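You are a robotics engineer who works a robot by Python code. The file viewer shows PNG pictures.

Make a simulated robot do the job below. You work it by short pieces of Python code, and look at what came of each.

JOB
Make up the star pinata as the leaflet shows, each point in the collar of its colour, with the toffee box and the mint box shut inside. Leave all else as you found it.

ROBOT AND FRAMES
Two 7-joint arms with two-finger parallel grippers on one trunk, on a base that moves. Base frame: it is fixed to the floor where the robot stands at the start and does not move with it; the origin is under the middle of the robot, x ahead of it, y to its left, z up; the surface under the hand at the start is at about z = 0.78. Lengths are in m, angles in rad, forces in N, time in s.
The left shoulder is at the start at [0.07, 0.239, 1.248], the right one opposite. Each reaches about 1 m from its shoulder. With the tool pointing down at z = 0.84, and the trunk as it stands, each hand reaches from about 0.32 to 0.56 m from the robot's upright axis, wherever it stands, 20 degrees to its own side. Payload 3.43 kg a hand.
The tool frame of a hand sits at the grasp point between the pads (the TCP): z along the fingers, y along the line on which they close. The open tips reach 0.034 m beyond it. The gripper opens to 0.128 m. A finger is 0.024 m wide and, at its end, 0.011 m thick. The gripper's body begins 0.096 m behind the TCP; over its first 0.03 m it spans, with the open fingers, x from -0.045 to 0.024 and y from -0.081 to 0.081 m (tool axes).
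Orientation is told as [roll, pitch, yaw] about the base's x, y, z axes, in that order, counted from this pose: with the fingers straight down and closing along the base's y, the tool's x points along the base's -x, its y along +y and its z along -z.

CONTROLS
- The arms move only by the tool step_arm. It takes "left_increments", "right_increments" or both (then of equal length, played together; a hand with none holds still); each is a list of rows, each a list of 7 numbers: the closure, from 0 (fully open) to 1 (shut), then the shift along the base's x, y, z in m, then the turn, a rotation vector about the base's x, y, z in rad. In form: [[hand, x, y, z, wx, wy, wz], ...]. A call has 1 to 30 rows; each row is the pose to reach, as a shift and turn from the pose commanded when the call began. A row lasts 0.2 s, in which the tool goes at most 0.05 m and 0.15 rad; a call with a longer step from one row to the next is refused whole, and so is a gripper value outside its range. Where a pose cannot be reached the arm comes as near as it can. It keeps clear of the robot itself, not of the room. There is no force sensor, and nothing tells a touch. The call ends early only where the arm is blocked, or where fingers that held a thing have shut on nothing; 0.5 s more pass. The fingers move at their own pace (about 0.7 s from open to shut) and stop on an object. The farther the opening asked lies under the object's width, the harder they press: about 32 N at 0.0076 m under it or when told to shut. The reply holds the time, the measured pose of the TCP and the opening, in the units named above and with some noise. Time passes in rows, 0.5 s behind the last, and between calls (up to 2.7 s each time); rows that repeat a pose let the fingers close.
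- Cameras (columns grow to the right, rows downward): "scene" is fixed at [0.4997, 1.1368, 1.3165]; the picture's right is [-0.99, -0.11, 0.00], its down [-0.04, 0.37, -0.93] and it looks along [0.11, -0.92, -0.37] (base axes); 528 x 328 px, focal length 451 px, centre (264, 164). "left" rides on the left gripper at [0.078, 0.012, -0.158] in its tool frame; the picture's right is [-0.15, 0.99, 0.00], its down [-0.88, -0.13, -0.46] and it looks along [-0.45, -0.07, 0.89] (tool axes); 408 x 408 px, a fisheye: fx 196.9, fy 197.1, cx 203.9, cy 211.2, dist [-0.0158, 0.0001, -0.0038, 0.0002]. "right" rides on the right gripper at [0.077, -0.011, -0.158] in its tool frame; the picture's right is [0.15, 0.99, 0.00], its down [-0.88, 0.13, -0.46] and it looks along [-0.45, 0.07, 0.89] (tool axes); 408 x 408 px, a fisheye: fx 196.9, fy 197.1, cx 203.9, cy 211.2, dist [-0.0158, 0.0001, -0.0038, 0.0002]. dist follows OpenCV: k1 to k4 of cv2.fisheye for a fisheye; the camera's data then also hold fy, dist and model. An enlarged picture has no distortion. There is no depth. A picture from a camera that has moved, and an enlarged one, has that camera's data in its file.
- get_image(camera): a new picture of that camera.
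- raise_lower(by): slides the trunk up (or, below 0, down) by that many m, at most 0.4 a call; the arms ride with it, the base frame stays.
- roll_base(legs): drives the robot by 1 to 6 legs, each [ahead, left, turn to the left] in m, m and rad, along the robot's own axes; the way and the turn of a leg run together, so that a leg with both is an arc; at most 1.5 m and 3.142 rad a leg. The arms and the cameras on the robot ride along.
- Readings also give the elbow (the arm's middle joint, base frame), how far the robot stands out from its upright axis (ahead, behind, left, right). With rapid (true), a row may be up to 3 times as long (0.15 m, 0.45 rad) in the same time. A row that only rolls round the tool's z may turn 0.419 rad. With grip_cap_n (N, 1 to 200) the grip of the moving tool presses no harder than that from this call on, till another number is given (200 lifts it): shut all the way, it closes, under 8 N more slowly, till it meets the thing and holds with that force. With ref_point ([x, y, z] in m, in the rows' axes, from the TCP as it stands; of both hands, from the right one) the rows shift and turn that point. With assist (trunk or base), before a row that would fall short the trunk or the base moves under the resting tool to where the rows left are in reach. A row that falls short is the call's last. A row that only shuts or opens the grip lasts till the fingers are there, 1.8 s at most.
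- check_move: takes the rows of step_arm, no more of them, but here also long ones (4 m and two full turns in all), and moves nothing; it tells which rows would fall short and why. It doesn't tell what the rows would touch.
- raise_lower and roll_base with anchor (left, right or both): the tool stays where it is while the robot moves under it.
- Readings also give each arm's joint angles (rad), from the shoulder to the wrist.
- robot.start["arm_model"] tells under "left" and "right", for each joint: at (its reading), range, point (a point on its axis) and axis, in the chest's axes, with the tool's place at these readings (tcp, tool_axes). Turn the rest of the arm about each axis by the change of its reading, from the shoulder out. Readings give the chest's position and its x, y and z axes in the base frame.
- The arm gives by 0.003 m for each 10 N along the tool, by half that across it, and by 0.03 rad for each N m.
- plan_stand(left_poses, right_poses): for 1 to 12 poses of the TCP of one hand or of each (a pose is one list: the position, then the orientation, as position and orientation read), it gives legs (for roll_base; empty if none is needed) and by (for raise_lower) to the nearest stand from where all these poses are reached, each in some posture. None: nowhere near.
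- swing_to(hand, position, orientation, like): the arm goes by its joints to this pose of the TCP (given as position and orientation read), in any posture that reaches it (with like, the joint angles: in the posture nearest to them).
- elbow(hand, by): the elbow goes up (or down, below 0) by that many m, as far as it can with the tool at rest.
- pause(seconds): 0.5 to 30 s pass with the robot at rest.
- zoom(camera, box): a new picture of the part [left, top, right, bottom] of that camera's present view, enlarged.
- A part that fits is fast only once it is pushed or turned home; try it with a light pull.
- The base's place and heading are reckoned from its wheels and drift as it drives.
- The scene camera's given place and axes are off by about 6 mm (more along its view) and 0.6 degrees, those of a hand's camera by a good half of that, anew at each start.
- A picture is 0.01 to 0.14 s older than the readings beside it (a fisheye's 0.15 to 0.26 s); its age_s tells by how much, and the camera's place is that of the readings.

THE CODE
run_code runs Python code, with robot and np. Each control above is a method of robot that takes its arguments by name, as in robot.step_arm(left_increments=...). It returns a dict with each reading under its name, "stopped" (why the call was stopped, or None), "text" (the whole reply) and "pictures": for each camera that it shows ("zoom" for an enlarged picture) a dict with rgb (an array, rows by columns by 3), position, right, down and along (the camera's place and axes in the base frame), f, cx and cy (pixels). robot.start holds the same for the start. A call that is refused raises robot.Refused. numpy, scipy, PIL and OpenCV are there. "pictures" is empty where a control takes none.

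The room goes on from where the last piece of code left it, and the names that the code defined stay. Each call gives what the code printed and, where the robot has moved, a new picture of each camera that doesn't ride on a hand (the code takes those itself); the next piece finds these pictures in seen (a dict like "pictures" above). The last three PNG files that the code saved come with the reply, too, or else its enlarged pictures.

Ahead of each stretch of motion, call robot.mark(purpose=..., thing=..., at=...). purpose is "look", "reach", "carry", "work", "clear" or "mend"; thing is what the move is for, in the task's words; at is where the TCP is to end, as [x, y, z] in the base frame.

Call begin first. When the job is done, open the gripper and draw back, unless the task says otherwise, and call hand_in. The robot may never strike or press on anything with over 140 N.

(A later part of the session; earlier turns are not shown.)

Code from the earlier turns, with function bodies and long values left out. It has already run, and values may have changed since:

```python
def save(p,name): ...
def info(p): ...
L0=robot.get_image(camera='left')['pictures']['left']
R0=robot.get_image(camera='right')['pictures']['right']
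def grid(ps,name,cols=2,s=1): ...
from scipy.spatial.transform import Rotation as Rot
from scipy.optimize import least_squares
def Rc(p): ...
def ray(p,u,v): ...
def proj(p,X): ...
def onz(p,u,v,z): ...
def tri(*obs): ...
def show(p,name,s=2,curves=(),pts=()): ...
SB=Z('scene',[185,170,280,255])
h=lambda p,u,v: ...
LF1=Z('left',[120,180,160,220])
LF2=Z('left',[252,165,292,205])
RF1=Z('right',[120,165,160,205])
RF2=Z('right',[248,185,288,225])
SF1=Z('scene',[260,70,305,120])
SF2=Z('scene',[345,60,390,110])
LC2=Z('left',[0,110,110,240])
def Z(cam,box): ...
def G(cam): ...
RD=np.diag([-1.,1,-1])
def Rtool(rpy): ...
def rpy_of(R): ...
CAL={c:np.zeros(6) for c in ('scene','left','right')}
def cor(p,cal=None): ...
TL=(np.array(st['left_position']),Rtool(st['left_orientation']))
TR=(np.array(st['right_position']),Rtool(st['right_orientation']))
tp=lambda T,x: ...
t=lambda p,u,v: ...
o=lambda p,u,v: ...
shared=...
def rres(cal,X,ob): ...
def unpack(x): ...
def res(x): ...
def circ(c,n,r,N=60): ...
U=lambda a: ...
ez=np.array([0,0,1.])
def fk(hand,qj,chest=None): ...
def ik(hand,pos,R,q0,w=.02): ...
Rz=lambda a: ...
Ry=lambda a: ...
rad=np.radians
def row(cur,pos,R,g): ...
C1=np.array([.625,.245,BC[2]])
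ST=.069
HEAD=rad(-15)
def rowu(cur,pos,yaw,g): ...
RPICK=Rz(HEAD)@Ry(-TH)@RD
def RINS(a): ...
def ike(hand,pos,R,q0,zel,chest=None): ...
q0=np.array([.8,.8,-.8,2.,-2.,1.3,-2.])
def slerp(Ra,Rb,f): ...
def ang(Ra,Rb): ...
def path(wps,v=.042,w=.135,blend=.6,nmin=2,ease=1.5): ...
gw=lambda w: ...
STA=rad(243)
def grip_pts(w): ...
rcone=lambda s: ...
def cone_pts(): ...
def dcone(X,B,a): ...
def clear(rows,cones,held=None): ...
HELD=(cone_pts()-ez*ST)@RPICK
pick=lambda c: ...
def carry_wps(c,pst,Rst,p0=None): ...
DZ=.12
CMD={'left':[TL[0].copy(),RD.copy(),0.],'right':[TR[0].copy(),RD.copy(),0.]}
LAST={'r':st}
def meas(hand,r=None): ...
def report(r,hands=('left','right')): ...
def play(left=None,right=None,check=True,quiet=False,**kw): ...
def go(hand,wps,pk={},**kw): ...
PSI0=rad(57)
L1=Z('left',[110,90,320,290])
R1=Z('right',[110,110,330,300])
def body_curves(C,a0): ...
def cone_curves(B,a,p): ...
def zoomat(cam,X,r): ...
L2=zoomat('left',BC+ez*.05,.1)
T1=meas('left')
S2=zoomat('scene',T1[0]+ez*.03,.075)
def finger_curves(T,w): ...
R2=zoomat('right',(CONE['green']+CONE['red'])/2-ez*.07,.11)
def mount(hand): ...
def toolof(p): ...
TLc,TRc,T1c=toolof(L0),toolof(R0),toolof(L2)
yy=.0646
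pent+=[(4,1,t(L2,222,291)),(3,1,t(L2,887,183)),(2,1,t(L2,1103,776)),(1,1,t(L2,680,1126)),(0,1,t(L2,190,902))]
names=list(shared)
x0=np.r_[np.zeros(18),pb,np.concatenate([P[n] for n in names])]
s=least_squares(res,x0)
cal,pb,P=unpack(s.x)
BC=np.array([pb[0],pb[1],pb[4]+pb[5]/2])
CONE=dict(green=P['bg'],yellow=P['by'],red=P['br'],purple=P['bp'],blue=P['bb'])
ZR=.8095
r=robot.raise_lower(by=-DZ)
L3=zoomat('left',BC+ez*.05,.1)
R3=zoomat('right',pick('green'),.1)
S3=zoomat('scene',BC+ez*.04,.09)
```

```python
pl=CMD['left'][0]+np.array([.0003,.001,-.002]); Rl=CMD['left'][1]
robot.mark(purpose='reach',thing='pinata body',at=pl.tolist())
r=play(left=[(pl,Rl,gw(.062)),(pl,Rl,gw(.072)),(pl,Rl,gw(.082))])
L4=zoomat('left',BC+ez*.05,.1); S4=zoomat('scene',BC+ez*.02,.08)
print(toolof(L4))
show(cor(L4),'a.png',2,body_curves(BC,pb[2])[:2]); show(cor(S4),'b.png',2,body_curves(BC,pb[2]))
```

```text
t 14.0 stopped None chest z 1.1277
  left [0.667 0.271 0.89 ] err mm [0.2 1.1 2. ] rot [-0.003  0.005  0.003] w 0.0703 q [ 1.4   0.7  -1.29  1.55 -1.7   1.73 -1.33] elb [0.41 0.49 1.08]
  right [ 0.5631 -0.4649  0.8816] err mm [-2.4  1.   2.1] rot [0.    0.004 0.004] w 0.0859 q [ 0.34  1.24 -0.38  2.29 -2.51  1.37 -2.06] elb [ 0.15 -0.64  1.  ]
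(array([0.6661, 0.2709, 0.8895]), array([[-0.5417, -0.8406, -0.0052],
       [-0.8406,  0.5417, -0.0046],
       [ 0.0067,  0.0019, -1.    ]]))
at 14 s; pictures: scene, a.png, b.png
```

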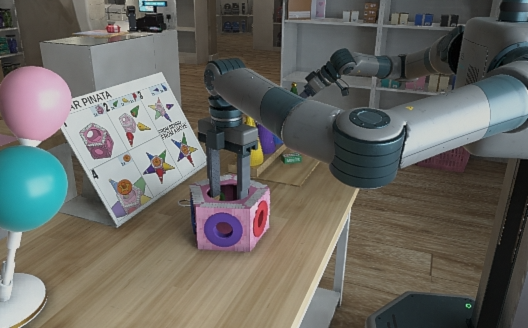

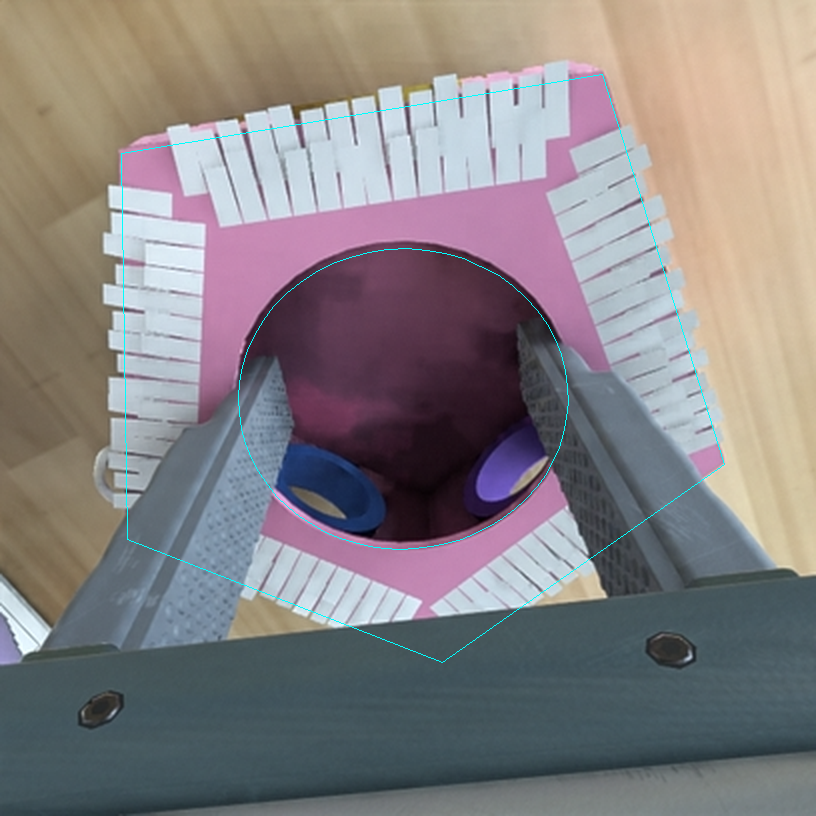

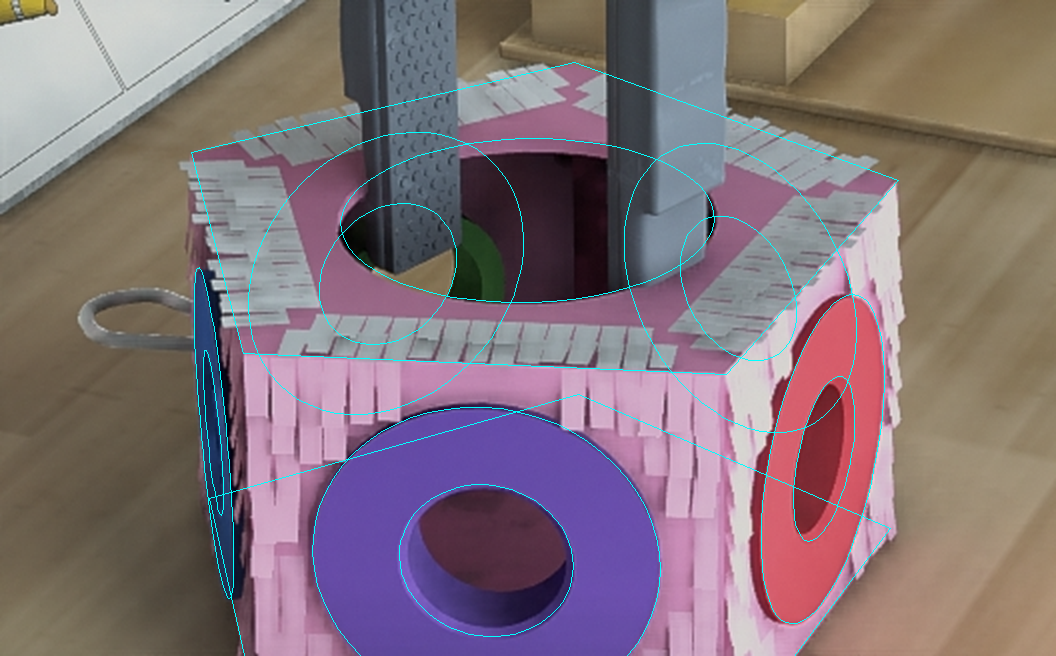

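```python
C1=np.array([.615,.225,BC[2]]); ch=np.array(LAST['r']['chest position'])
for z in(.96,.83):
    qq,er=ike('right',np.r_[C1[:2],z],RD,q0,1.08,ch); print(z,qq.round(2),er)
COL=dict(blue=0,purple=1,red=2,yellow=3,green=4)
def psi(c): return PSI0+STA-(pb[2]+(COL[c]+.5)*2*np.pi/5)
print({c:round(np.degrees(psi(c)),1) for c in COL})
PL=CMD['left'][0]+np.r_[(C1-BC)[:2],0]
robot.mark(purpose='work',thing='pinata body',at=PL.tolist())
r=go('left',[(PL,Rz(psi('green'))@RD,gw(.082))])
L5=zoomat('left',C1+ez*.05,.1); S5=zoomat('scene',C1,.085)
print(toolof(L5))
A0=STA-4.5*2*np.pi/5
show(cor(L5),'a.png',2,body_curves(C1,A0)[:2]); show(cor(S5),'b.png',2,body_curves(C1,A0))
```

```text
0.96 [ 1.4  -0.4  -0.94  0.89 -2.18  1.98 -2.03] 8.237816169909296e-06
0.83 [ 1.45 -0.31 -1.55  0.9  -1.7   1.54 -1.93] 5.92935678972738e-06
{'blue': np.float64(278.8), 'purple': np.float64(206.8), 'red': np.float64(134.8), 'yellow': np.float64(62.8), 'green': np.float64(-9.2)}
t 16.7 stopped None chest z 1.1277
  left [0.6155 0.2244 0.8879] err mm [ 0.8  2.5 -0.1] rot [0.001 0.002 0.01 ] w 0.0703 q [ 1.41  0.71 -1.33  1.76 -1.67  1.73 -2.26] elb [0.41 0.49 1.08]
  right [ 0.5632 -0.465   0.8815] err mm [-2.3  0.9  2. ] rot [0.    0.004 0.004] w 0.0859 q [ 0.34  1.24 -0.38  2.29 -2.51  1.37 -2.06] elb [ 0.15 -0.64  1.  ]
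(array([0.6152, 0.2252, 0.8896]), array([[-0.9884,  0.1517, -0.0021],
       [ 0.1517,  0.9884,  0.002 ],
       [ 0.0024,  0.0017, -1.    ]]))
at 17 s; pictures: scene, a.png, b.png
```

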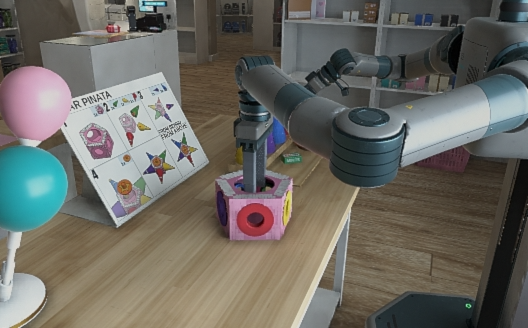

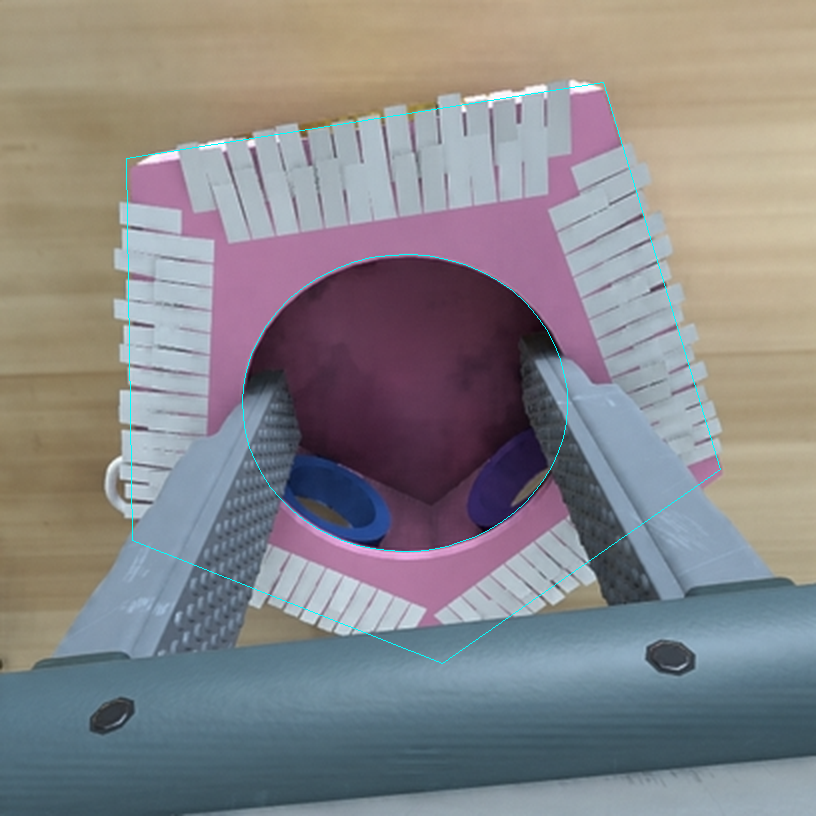

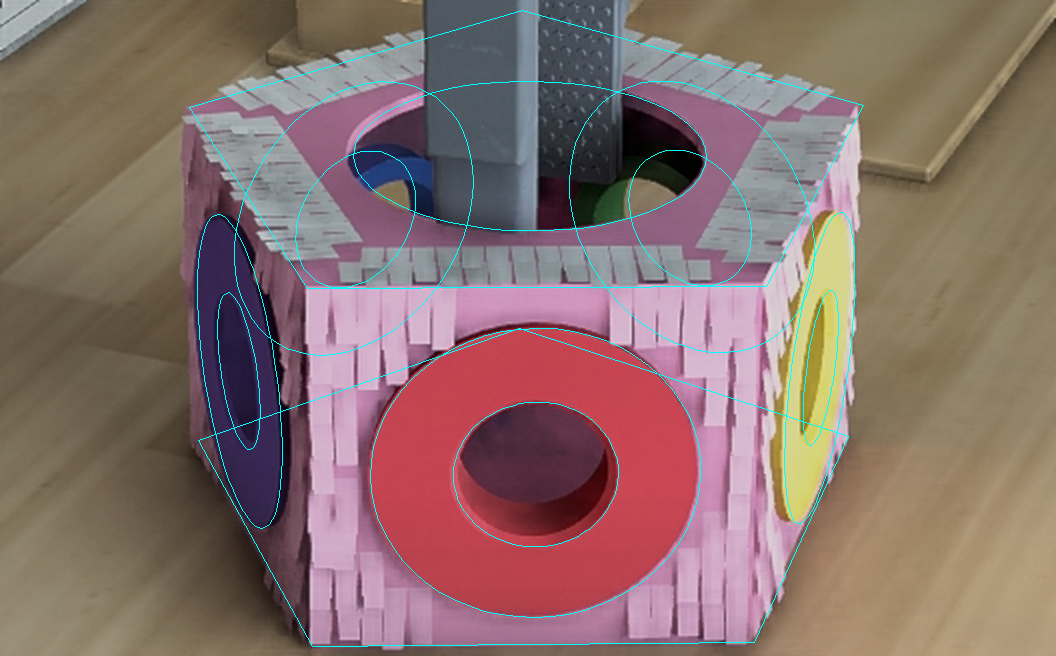

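```python
OFFP=np.array([.002,-.001,-.002])
pk=pick('green')+OFFP
robot.mark(purpose='reach',thing='green point',at=pick('green').tolist())
r=play(right=[(pk,RPICK,gw(.076)),(pk,RPICK,gw(.064)),(pk,RPICK,1)])
R4=zoomat('right',pick('green')-ez*.02,.08); S6=zoomat('scene',pick('green'),.1)
print(toolof(R4))
cv=cone_curves(np.r_[CONE['green'][:2],ZR],ez,S6)
show(cor(R4),'a.png',2,cv); show(cor(S6),'b.png',2,cv)
```

```text
t 18.1 stopped None chest z 1.1277
  left [0.6155 0.2244 0.8879] err mm [ 0.8  2.5 -0.1] rot [0.002 0.002 0.007] w 0.0703 q [ 1.41  0.71 -1.33  1.76 -1.67  1.73 -2.26] elb [0.41 0.49 1.08]
  right [ 0.5669 -0.4664  0.8776] err mm [-2.1  1.3  1.1] rot [0.002 0.006 0.003] w 0.0574 q [ 0.34  1.24 -0.39  2.27 -2.51  1.36 -2.07] elb [ 0.15 -0.64  0.99]
(array([ 0.5666, -0.4687,  0.8765]), array([[-0.6881,  0.2586,  0.6779],
       [ 0.1849,  0.966 , -0.1808],
       [-0.7016,  0.0009, -0.7125]]))
at 18 s; pictures: scene, a.png, b.png
```

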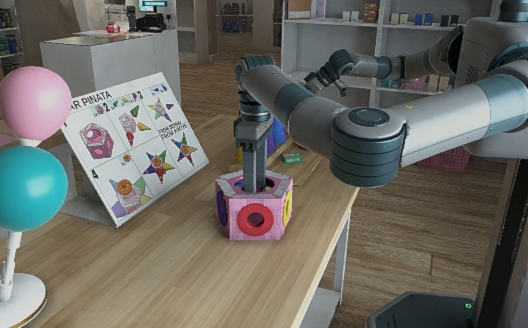

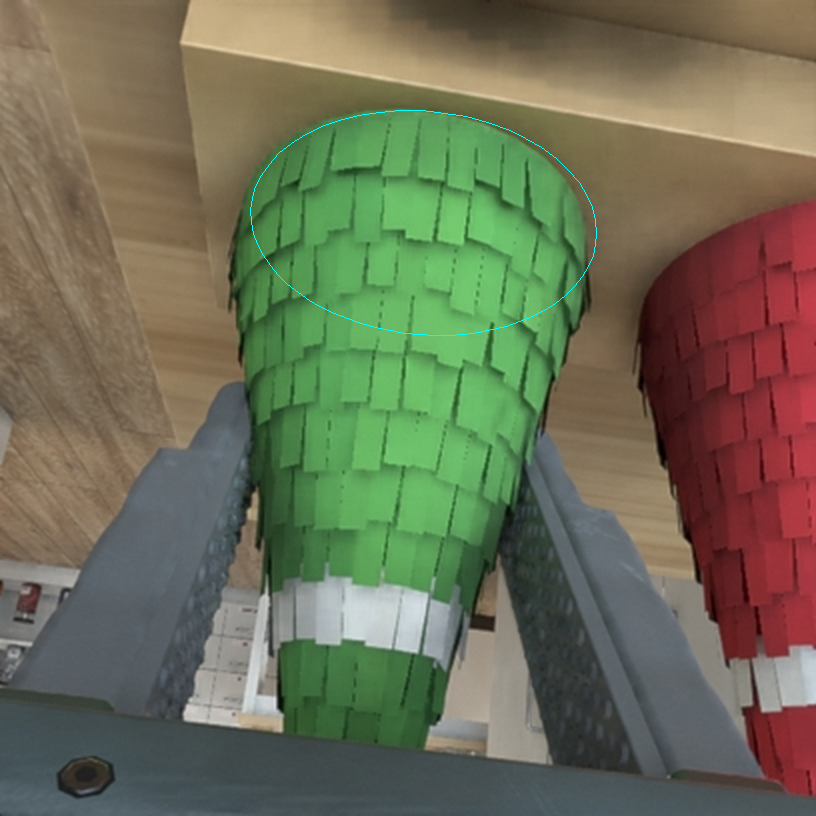

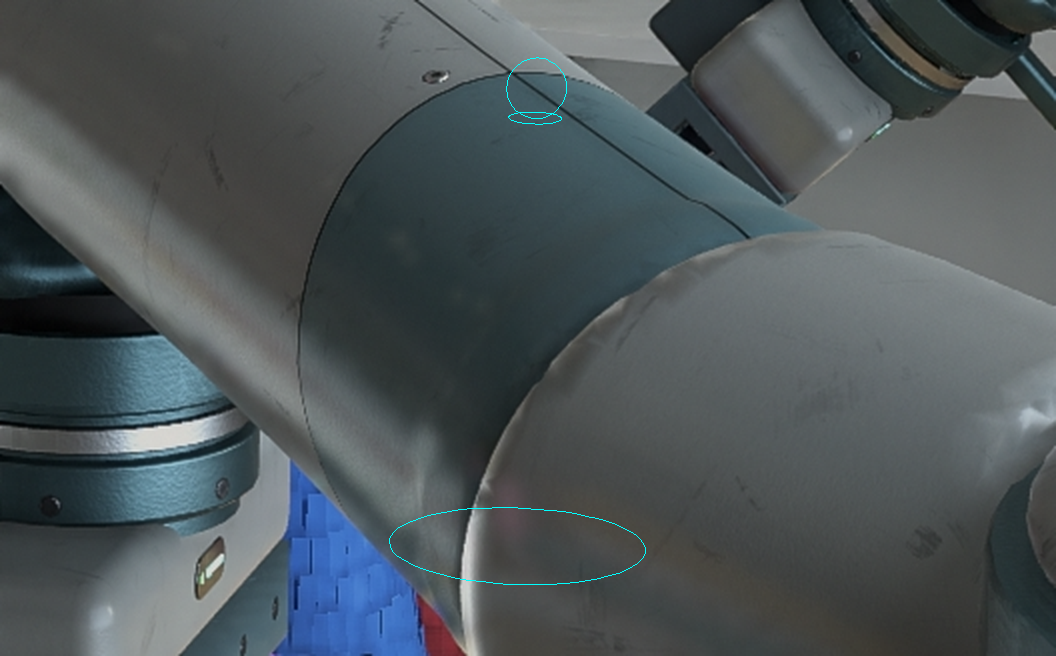

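```python
BOXR=[130,90,310,290]
Rg0=Z('right',BOXR)
pst=C1+U(STA)*(.078+.036+ST)
robot.mark(purpose='carry',thing='green point',at=pst.tolist())
r=go('right',[(pk+ez*.04,RPICK,1,.45)])
Rg1=Z('right',BOXR)
grid([Rg0,Rg1],'a.png',s=2)
Lx=zoomat('left',pick('green')+ez*.03,.11); show(cor(Lx),'b.png',2,cone_curves(np.r_[CONE['green'][:2],ZR+.04],ez,Lx))
```

```text
t 21.5 stopped None chest z 1.1277
  left [0.6154 0.2244 0.8879] err mm [ 0.7  2.5 -0.1] rot [0.002 0.002 0.005] w 0.0703 q [ 1.41  0.71 -1.33  1.76 -1.67  1.73 -2.26] elb [0.41 0.5  1.08]
  right [ 0.5687 -0.4672  0.9187] err mm [-0.3  0.5  2.2] rot [0.003 0.008 0.001] w 0.0575 q [ 0.44  1.25 -0.37  2.29 -2.42  1.43 -2.09] elb [ 0.16 -0.64  1.01]
Traceback (most recent call last):
  File "code20", line 9, in <module>
    Lx=zoomat('left',pick('green')+ez*.03,.11); show(cor(Lx),'b.png',2,cone_curves(np.r_[CONE['green'][:2],ZR+.04],ez,Lx))
  File "code14", line 5, in zoomat
    return Z(cam,[max(0,uv[:,0].min()),max(0,uv[:,1].min()),min(W,uv[:,0].max()),min(H,uv[:,1].max())])
  File "code7", line 5, in Z
    r=robot.zoom(camera=cam,box=[float(b) for b in box]); p=r['pictures']['zoom']; p['cam']=cam; return p
Refused: -1.0832109586382899 is not a number from 0 to 408
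at 22 s; pictures: scene, a.png
```

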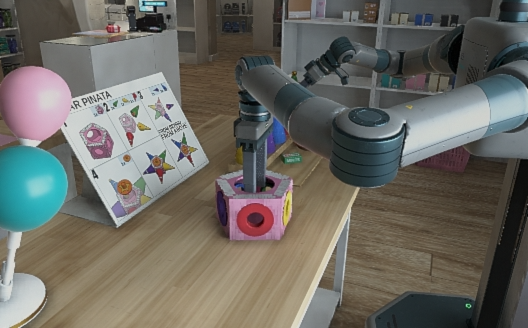

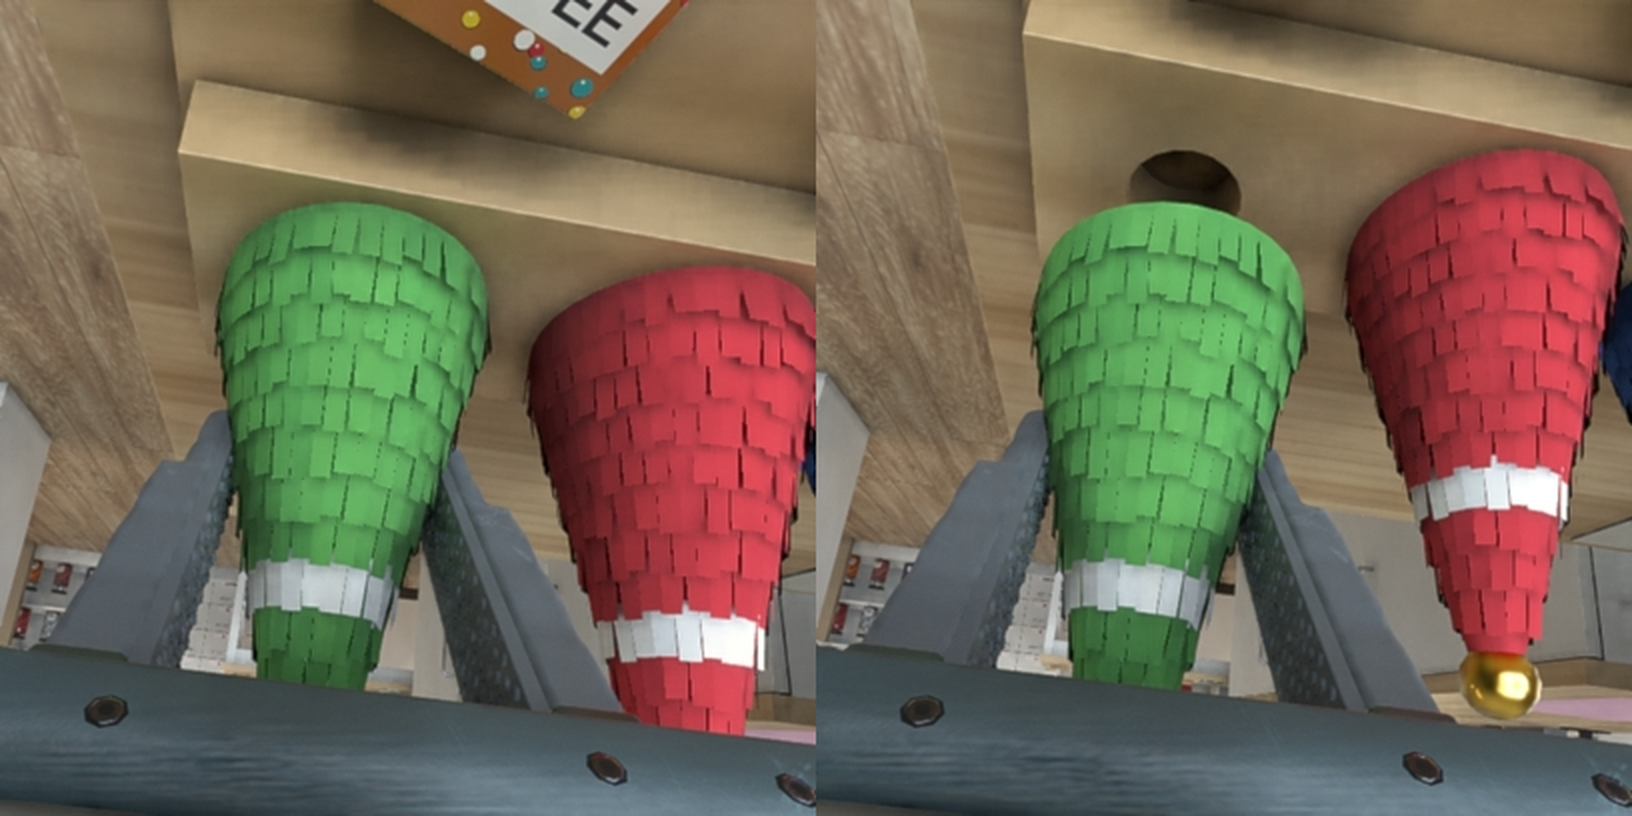

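```python
w=carry_wps('green',pst,RINS(STA),pk)
rows=path([tuple(CMD['right'])]+w[2:]); print(len(rows),clear(rows,['yellow','red','purple','blue'],HELD))
r=play(right=rows)
Rg2=Z('right',BOXR)
nn=U(STA); Bc=C1+nn*(.078+.036)
def cc(B,a,p): return cone_curves(B,a,p)+[circ(B-a*.022,a,.0175),circ(B,a,.0175)]
L6=zoomat('left',Bc+nn*.03,.11); S7=zoomat('scene',Bc+nn*.04,.11)
grid([show(cor(Rg1),None,2),show(cor(Rg2),None,2,body_curves(C1,A0)[:2]+cc(Bc,nn,Rg2))],'a.png')
show(cor(L6),'b.png',3,body_curves(C1,A0)[:2]+cc(Bc,nn,L6)); show(cor(S7),'c.png',3,cc(Bc,nn,S7))
```

```text
21 [0.03  0.025 0.028 0.035 0.033 0.034 0.055 0.037 0.047 0.051 0.045 0.064 0.059 0.065 0.074 0.077 0.082 0.091 0.09  0.085 0.083]
t 29.3 stopped None chest z 1.1281
  left [0.6152 0.2249 0.8878] err mm [ 0.5  3.  -0.2] rot [0.001 0.001 0.003] w 0.0703 q [ 1.4   0.71 -1.33  1.76 -1.67  1.73 -2.26] elb [0.41 0.49 1.08]
  right [0.5296 0.0631 0.8317] err mm [-2.3  1.2  1.7] rot [-0.    -0.002 -0.002] w 0.0575 q [ 0.79  0.4  -1.01  2.15 -2.35  1.31  0.27] elb [ 0.37 -0.38  0.86]
at 29 s; pictures: scene, a.png, b.png, c.png
```

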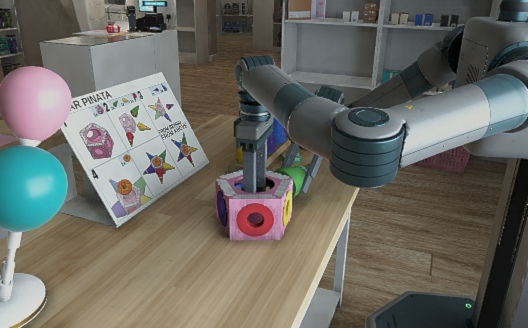

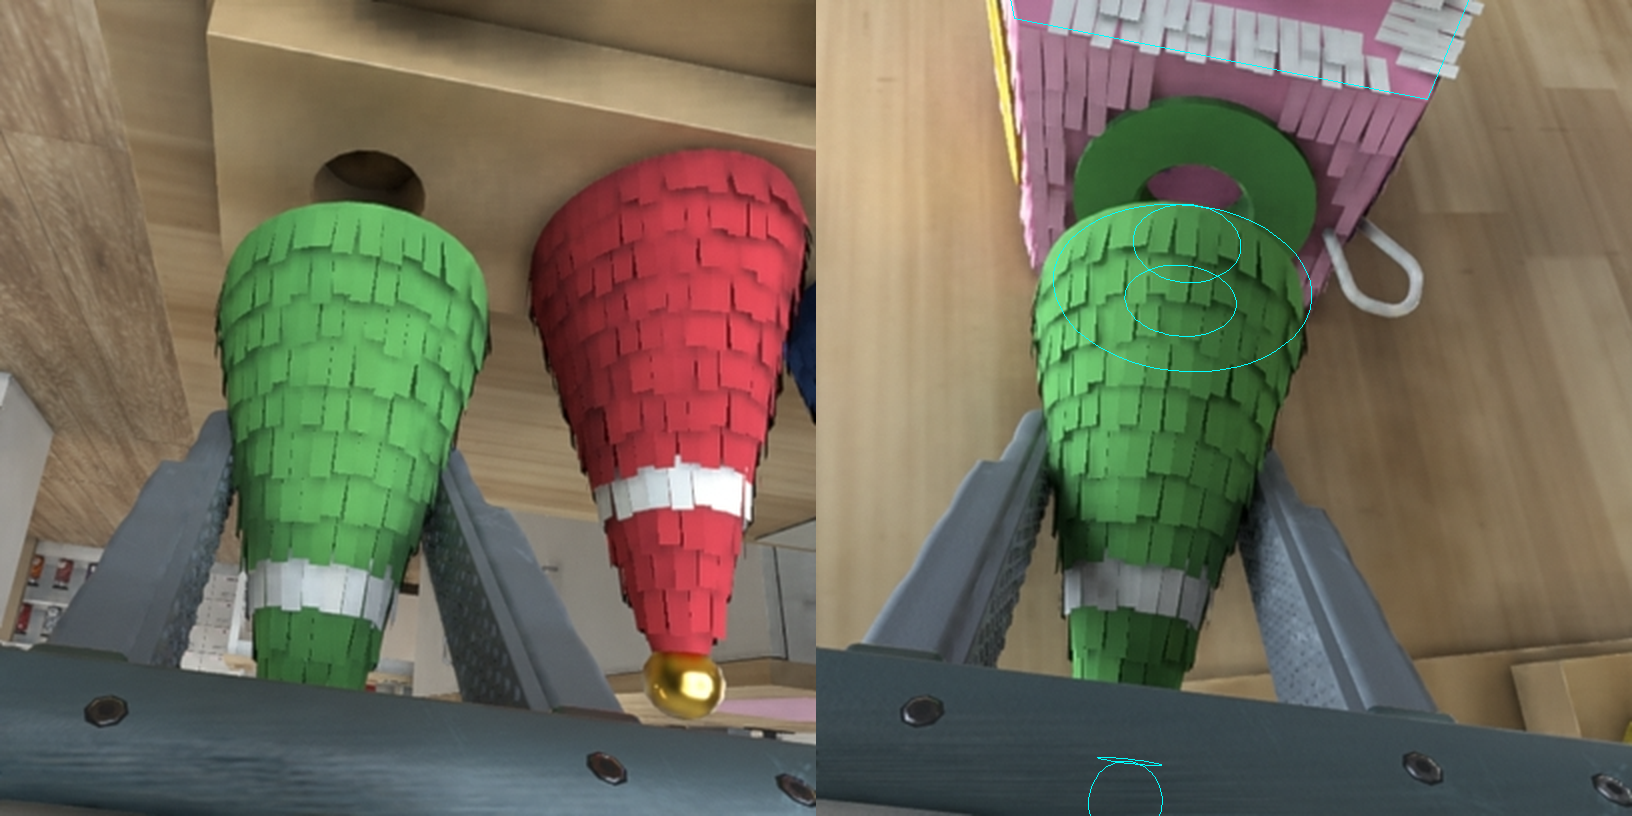

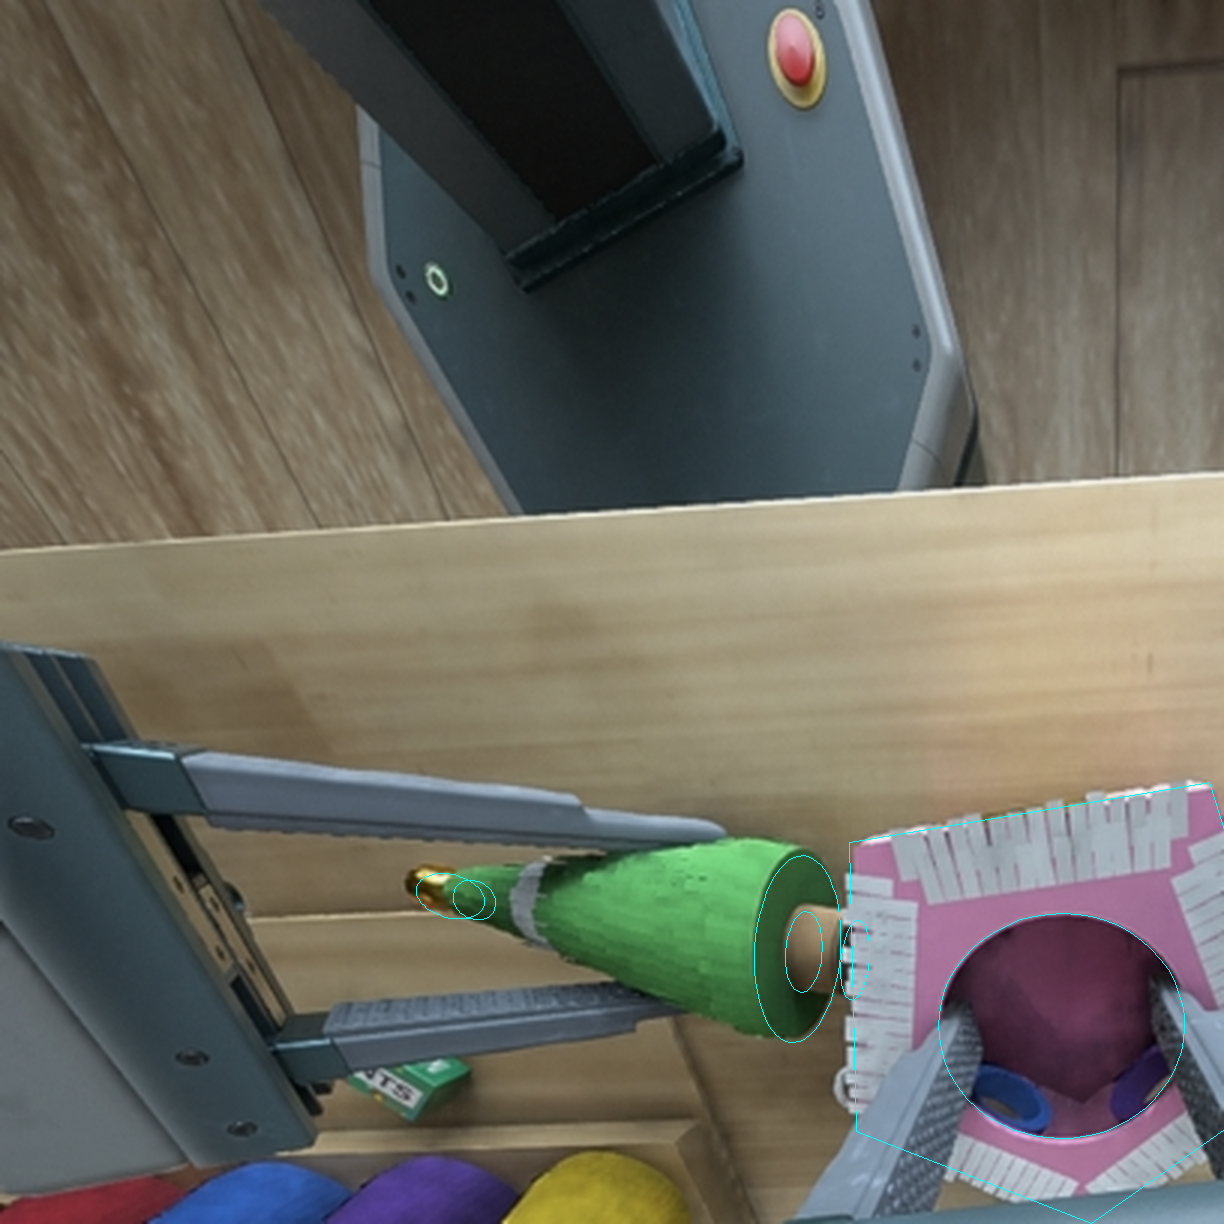

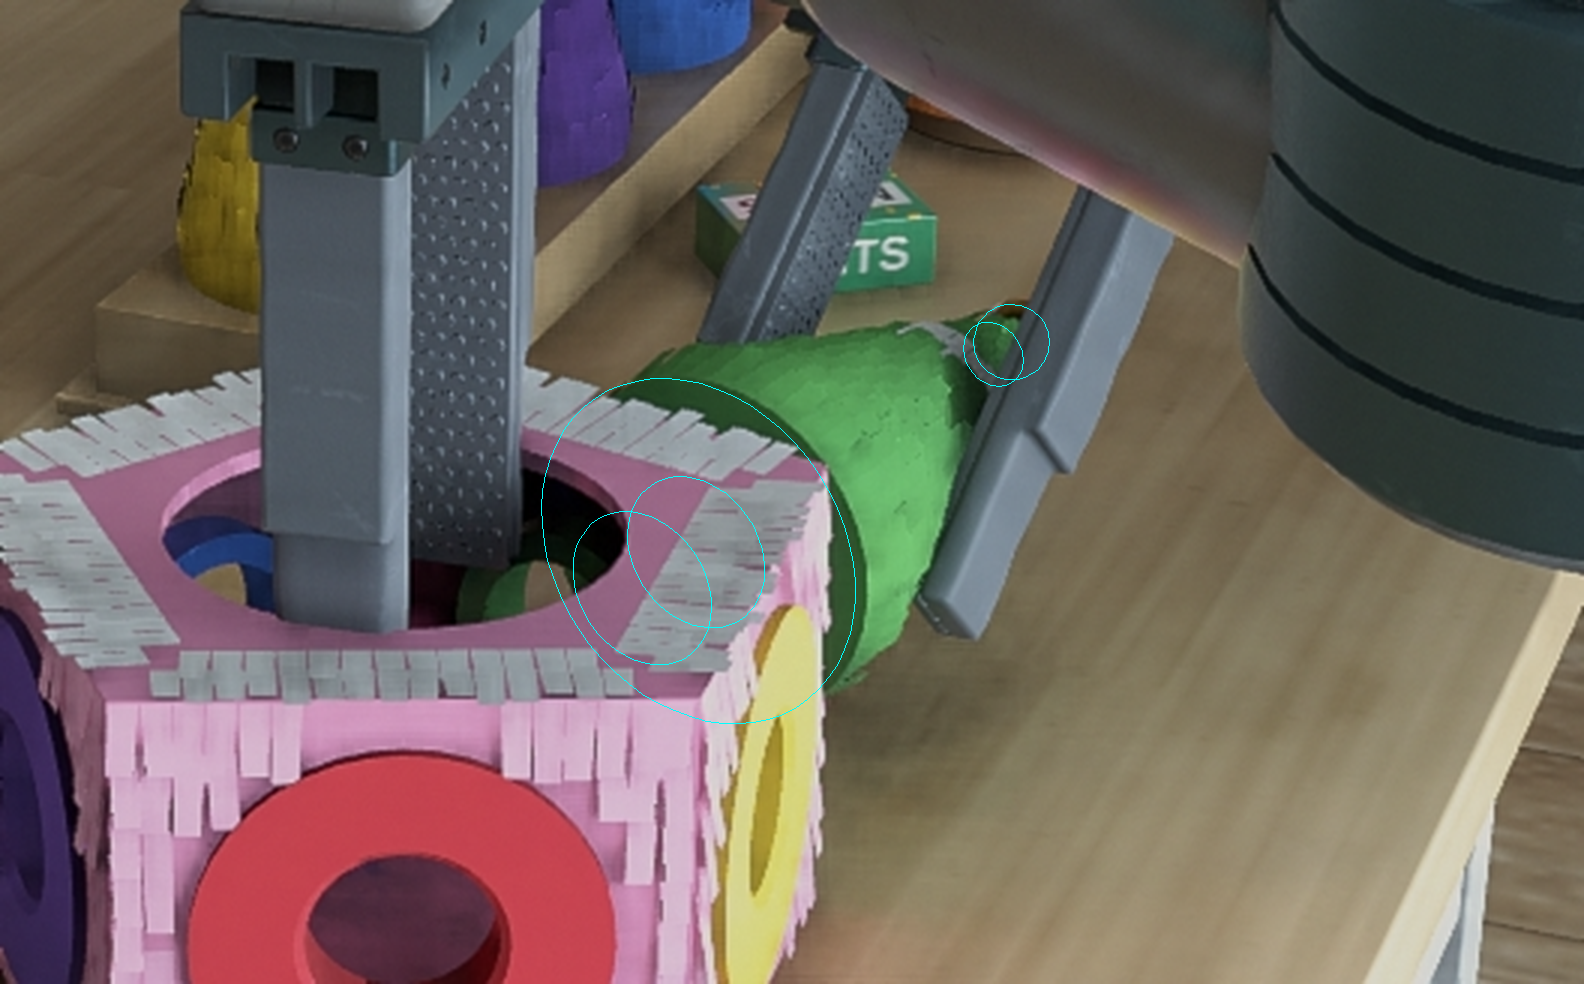

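```python
def jac(hand,qq,ch):
    p,R,_=fk(hand,qq,ch); J=np.zeros((6,7))
    for i in range(7):
        d=qq.copy(); d[i]+=1e-5; p2,R2_,_=fk(hand,d,ch); J[:,i]=np.r_[p2-p,Rot.from_matrix(R2_@R.T).as_rotvec()]/1e-5
    return p,R,J
def track(hand,qq,rows,ch=None):
    ch=LAST['r']['chest position'] if ch is None else ch
    qq=np.array(qq,float); Q=[];E=[]
    for pos,Rt,g in rows:
        for f in(.34,.5,1,1):
            p,R,J=jac(hand,qq,ch); qq=qq+f*np.linalg.pinv(J)@np.r_[pos-p,Rot.from_matrix(Rt@R.T).as_rotvec()]
        Q.append(qq); E.append(fk(hand,qq,ch)[2][3])
    return np.array(Q),np.array(E)
Q,E=track('right',[0.44,1.25,-0.37,2.29,-2.42,1.43,-2.09],rows); print(Q[-1].round(2),E[::3].round(2))
def return_wps(c,p0,R0):
    pk=pick(c)+OFFP; g=gw(.085)
    w=[(p0,R0,g),(p0-.07*R0[:,2]+ez*.02,R0,g,.7)]
    if c=='yellow': w+=[(pk-.085*U(HEAD)+ez*.075+.02*U(rad(75)),slerp(R0,RPICK,.6),g),(pk-.06*U(HEAD)+ez*.06,RPICK,g)]
    else: w+=[((pk+p0)/2*np.array([1,1,0])+ez*.98-.04*U(HEAD),slerp(R0,RPICK,.45),g),(pk-.04*U(HEAD)+ez*.115,slerp(R0,RPICK,.9),g),(pk-.025*U(HEAD)+ez*.06,RPICK,g)]
    return w+[(pk,RPICK,g,.6)]
pins=C1+nn*(.078+ST)
for ze in(1.05,1.12):
    qq,_=ike('right',pins,RINS(STA),np.array(LAST['r']['right_joint angles']),ze,ch); rem=['yellow','red','purple','blue']
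    for c in list(rem):
        r1=path(return_wps(c,pins,RINS(STA))); cl=clear(r1,rem); rem.remove(c)
        r2=path(carry_wps(c,pst,RINS(STA))+[(pins,RINS(STA),1)])
        Q,E=track('right',qq,r1+r2); qq=Q[-1]
        print(ze,c,len(r1),'clear',cl[:-4].min(),cl.min(),'elb',E[:,2].min().round(2),E[-1].round(2),Q.min(0).round(2),Q.max(0).round(2))
```

```text
[ 0.48  0.11 -0.57  2.13 -2.47  1.65 -0.14] [[ 0.16 -0.64  1.01]
 [ 0.2  -0.63  1.01]
 [ 0.31 -0.56  0.98]
 [ 0.39 -0.45  0.94]
 [ 0.42 -0.36  0.91]
 [ 0.37 -0.31  0.83]
 [ 0.3  -0.27  0.77]]
1.05 yellow 25 clear 0.03 0.013 elb 1.05 [ 0.46 -0.39  1.05] [ 1.38  0.17 -2.33  1.9  -2.37  0.81 -0.91] [ 2.08  0.56 -1.71  2.19 -1.73  1.28  0.79]
1.05 red 24 clear 0.017 0.013 elb 1.05 [ 0.46 -0.39  1.06] [ 1.39  0.43 -2.3   2.04 -2.58  0.79 -1.39] [ 2.2   1.11 -1.7   2.39 -1.6   1.31  0.81]
1.05 purple 24 clear 0.03 0.013 elb 1.04 [ 0.46 -0.39  1.04] [ 1.35  0.42 -2.34  2.04 -2.37  0.79 -0.95] [ 2.16  0.57 -1.69  2.21 -1.65  1.27  0.81]
1.05 blue 24 clear 0.028 0.013 elb 1.02 [ 0.45 -0.39  1.02] [ 1.3   0.45 -2.27  2.04 -2.5   0.83 -1.15] [ 2.12  0.81 -1.62  2.34 -1.69  1.34  0.76]
1.12 yellow 25 clear 0.03 0.013 elb 1.12 [ 0.48 -0.37  1.12] [ 1.58 -0.13 -2.68  1.9  -2.48  0.44 -0.68] [ 2.36  0.5  -1.97  2.19 -1.56  0.85  1.05]
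1.12 red 24 clear 0.017 0.013 elb 1.13 [ 0.48 -0.37  1.13] [ 1.6   0.38 -2.93  2.04 -2.71  0.27 -0.92] [ 2.68  0.72 -1.97  2.39 -1.41  0.96  1.08]
1.12 purple 24 clear 0.03 0.013 elb 1.11 [ 0.48 -0.37  1.11] [ 1.55  0.12 -2.71  2.04 -2.47  0.41 -0.66] [ 2.48  0.52 -1.94  2.21 -1.46  0.93  1.07]
1.12 blue 24 clear 0.028 0.013 elb 1.09 [ 0.47 -0.38  1.09] [ 1.5   0.41 -2.69  2.04 -2.54  0.57 -0.84] [ 2.47  0.55 -1.87  2.34 -1.58  1.05  1.  ]
at 29 s; pictures: none, as the robot has not moved
```

```python
robot.mark(purpose='carry',thing='green point',at=pst.tolist())
r=robot.elbow(hand='right',by=.15); report(r)
RA=Z('right',[140,90,290,240]); show(cor(RA),'a.png',3,[body_curves(C1,A0)[k] for k in(1,11,12)]+cc(Bc,nn,RA)[:1])
LA=zoomat('left',Bc,.06); show(cor(LA),'b.png',3,body_curves(C1,A0)[:2]+cc(Bc,nn,LA))
SA=zoomat('scene',C1+nn*.07,.1); show(cor(SA),'c.png',3,body_curves(C1,A0)[:3]+cc(Bc,nn,SA))
```

```text
t 31.0 stopped None chest z 1.1277
  left [0.6143 0.2248 0.8902] err mm [-0.4  2.9  2.2] rot [0.001 0.001 0.003] w 0.0703 q [ 1.41  0.71 -1.33  1.76 -1.67  1.73 -2.26] elb [0.41 0.49 1.08]
  right [0.5301 0.063  0.831 ] err mm [-1.8  1.1  1. ] rot [ 0.001 -0.002 -0.001] w 0.0575 q [ 1.23  0.52 -1.56  2.15 -2.36  0.94  0.66] elb [ 0.43 -0.42  1.  ]
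at 32 s; pictures: scene, a.png, b.png, c.png
```

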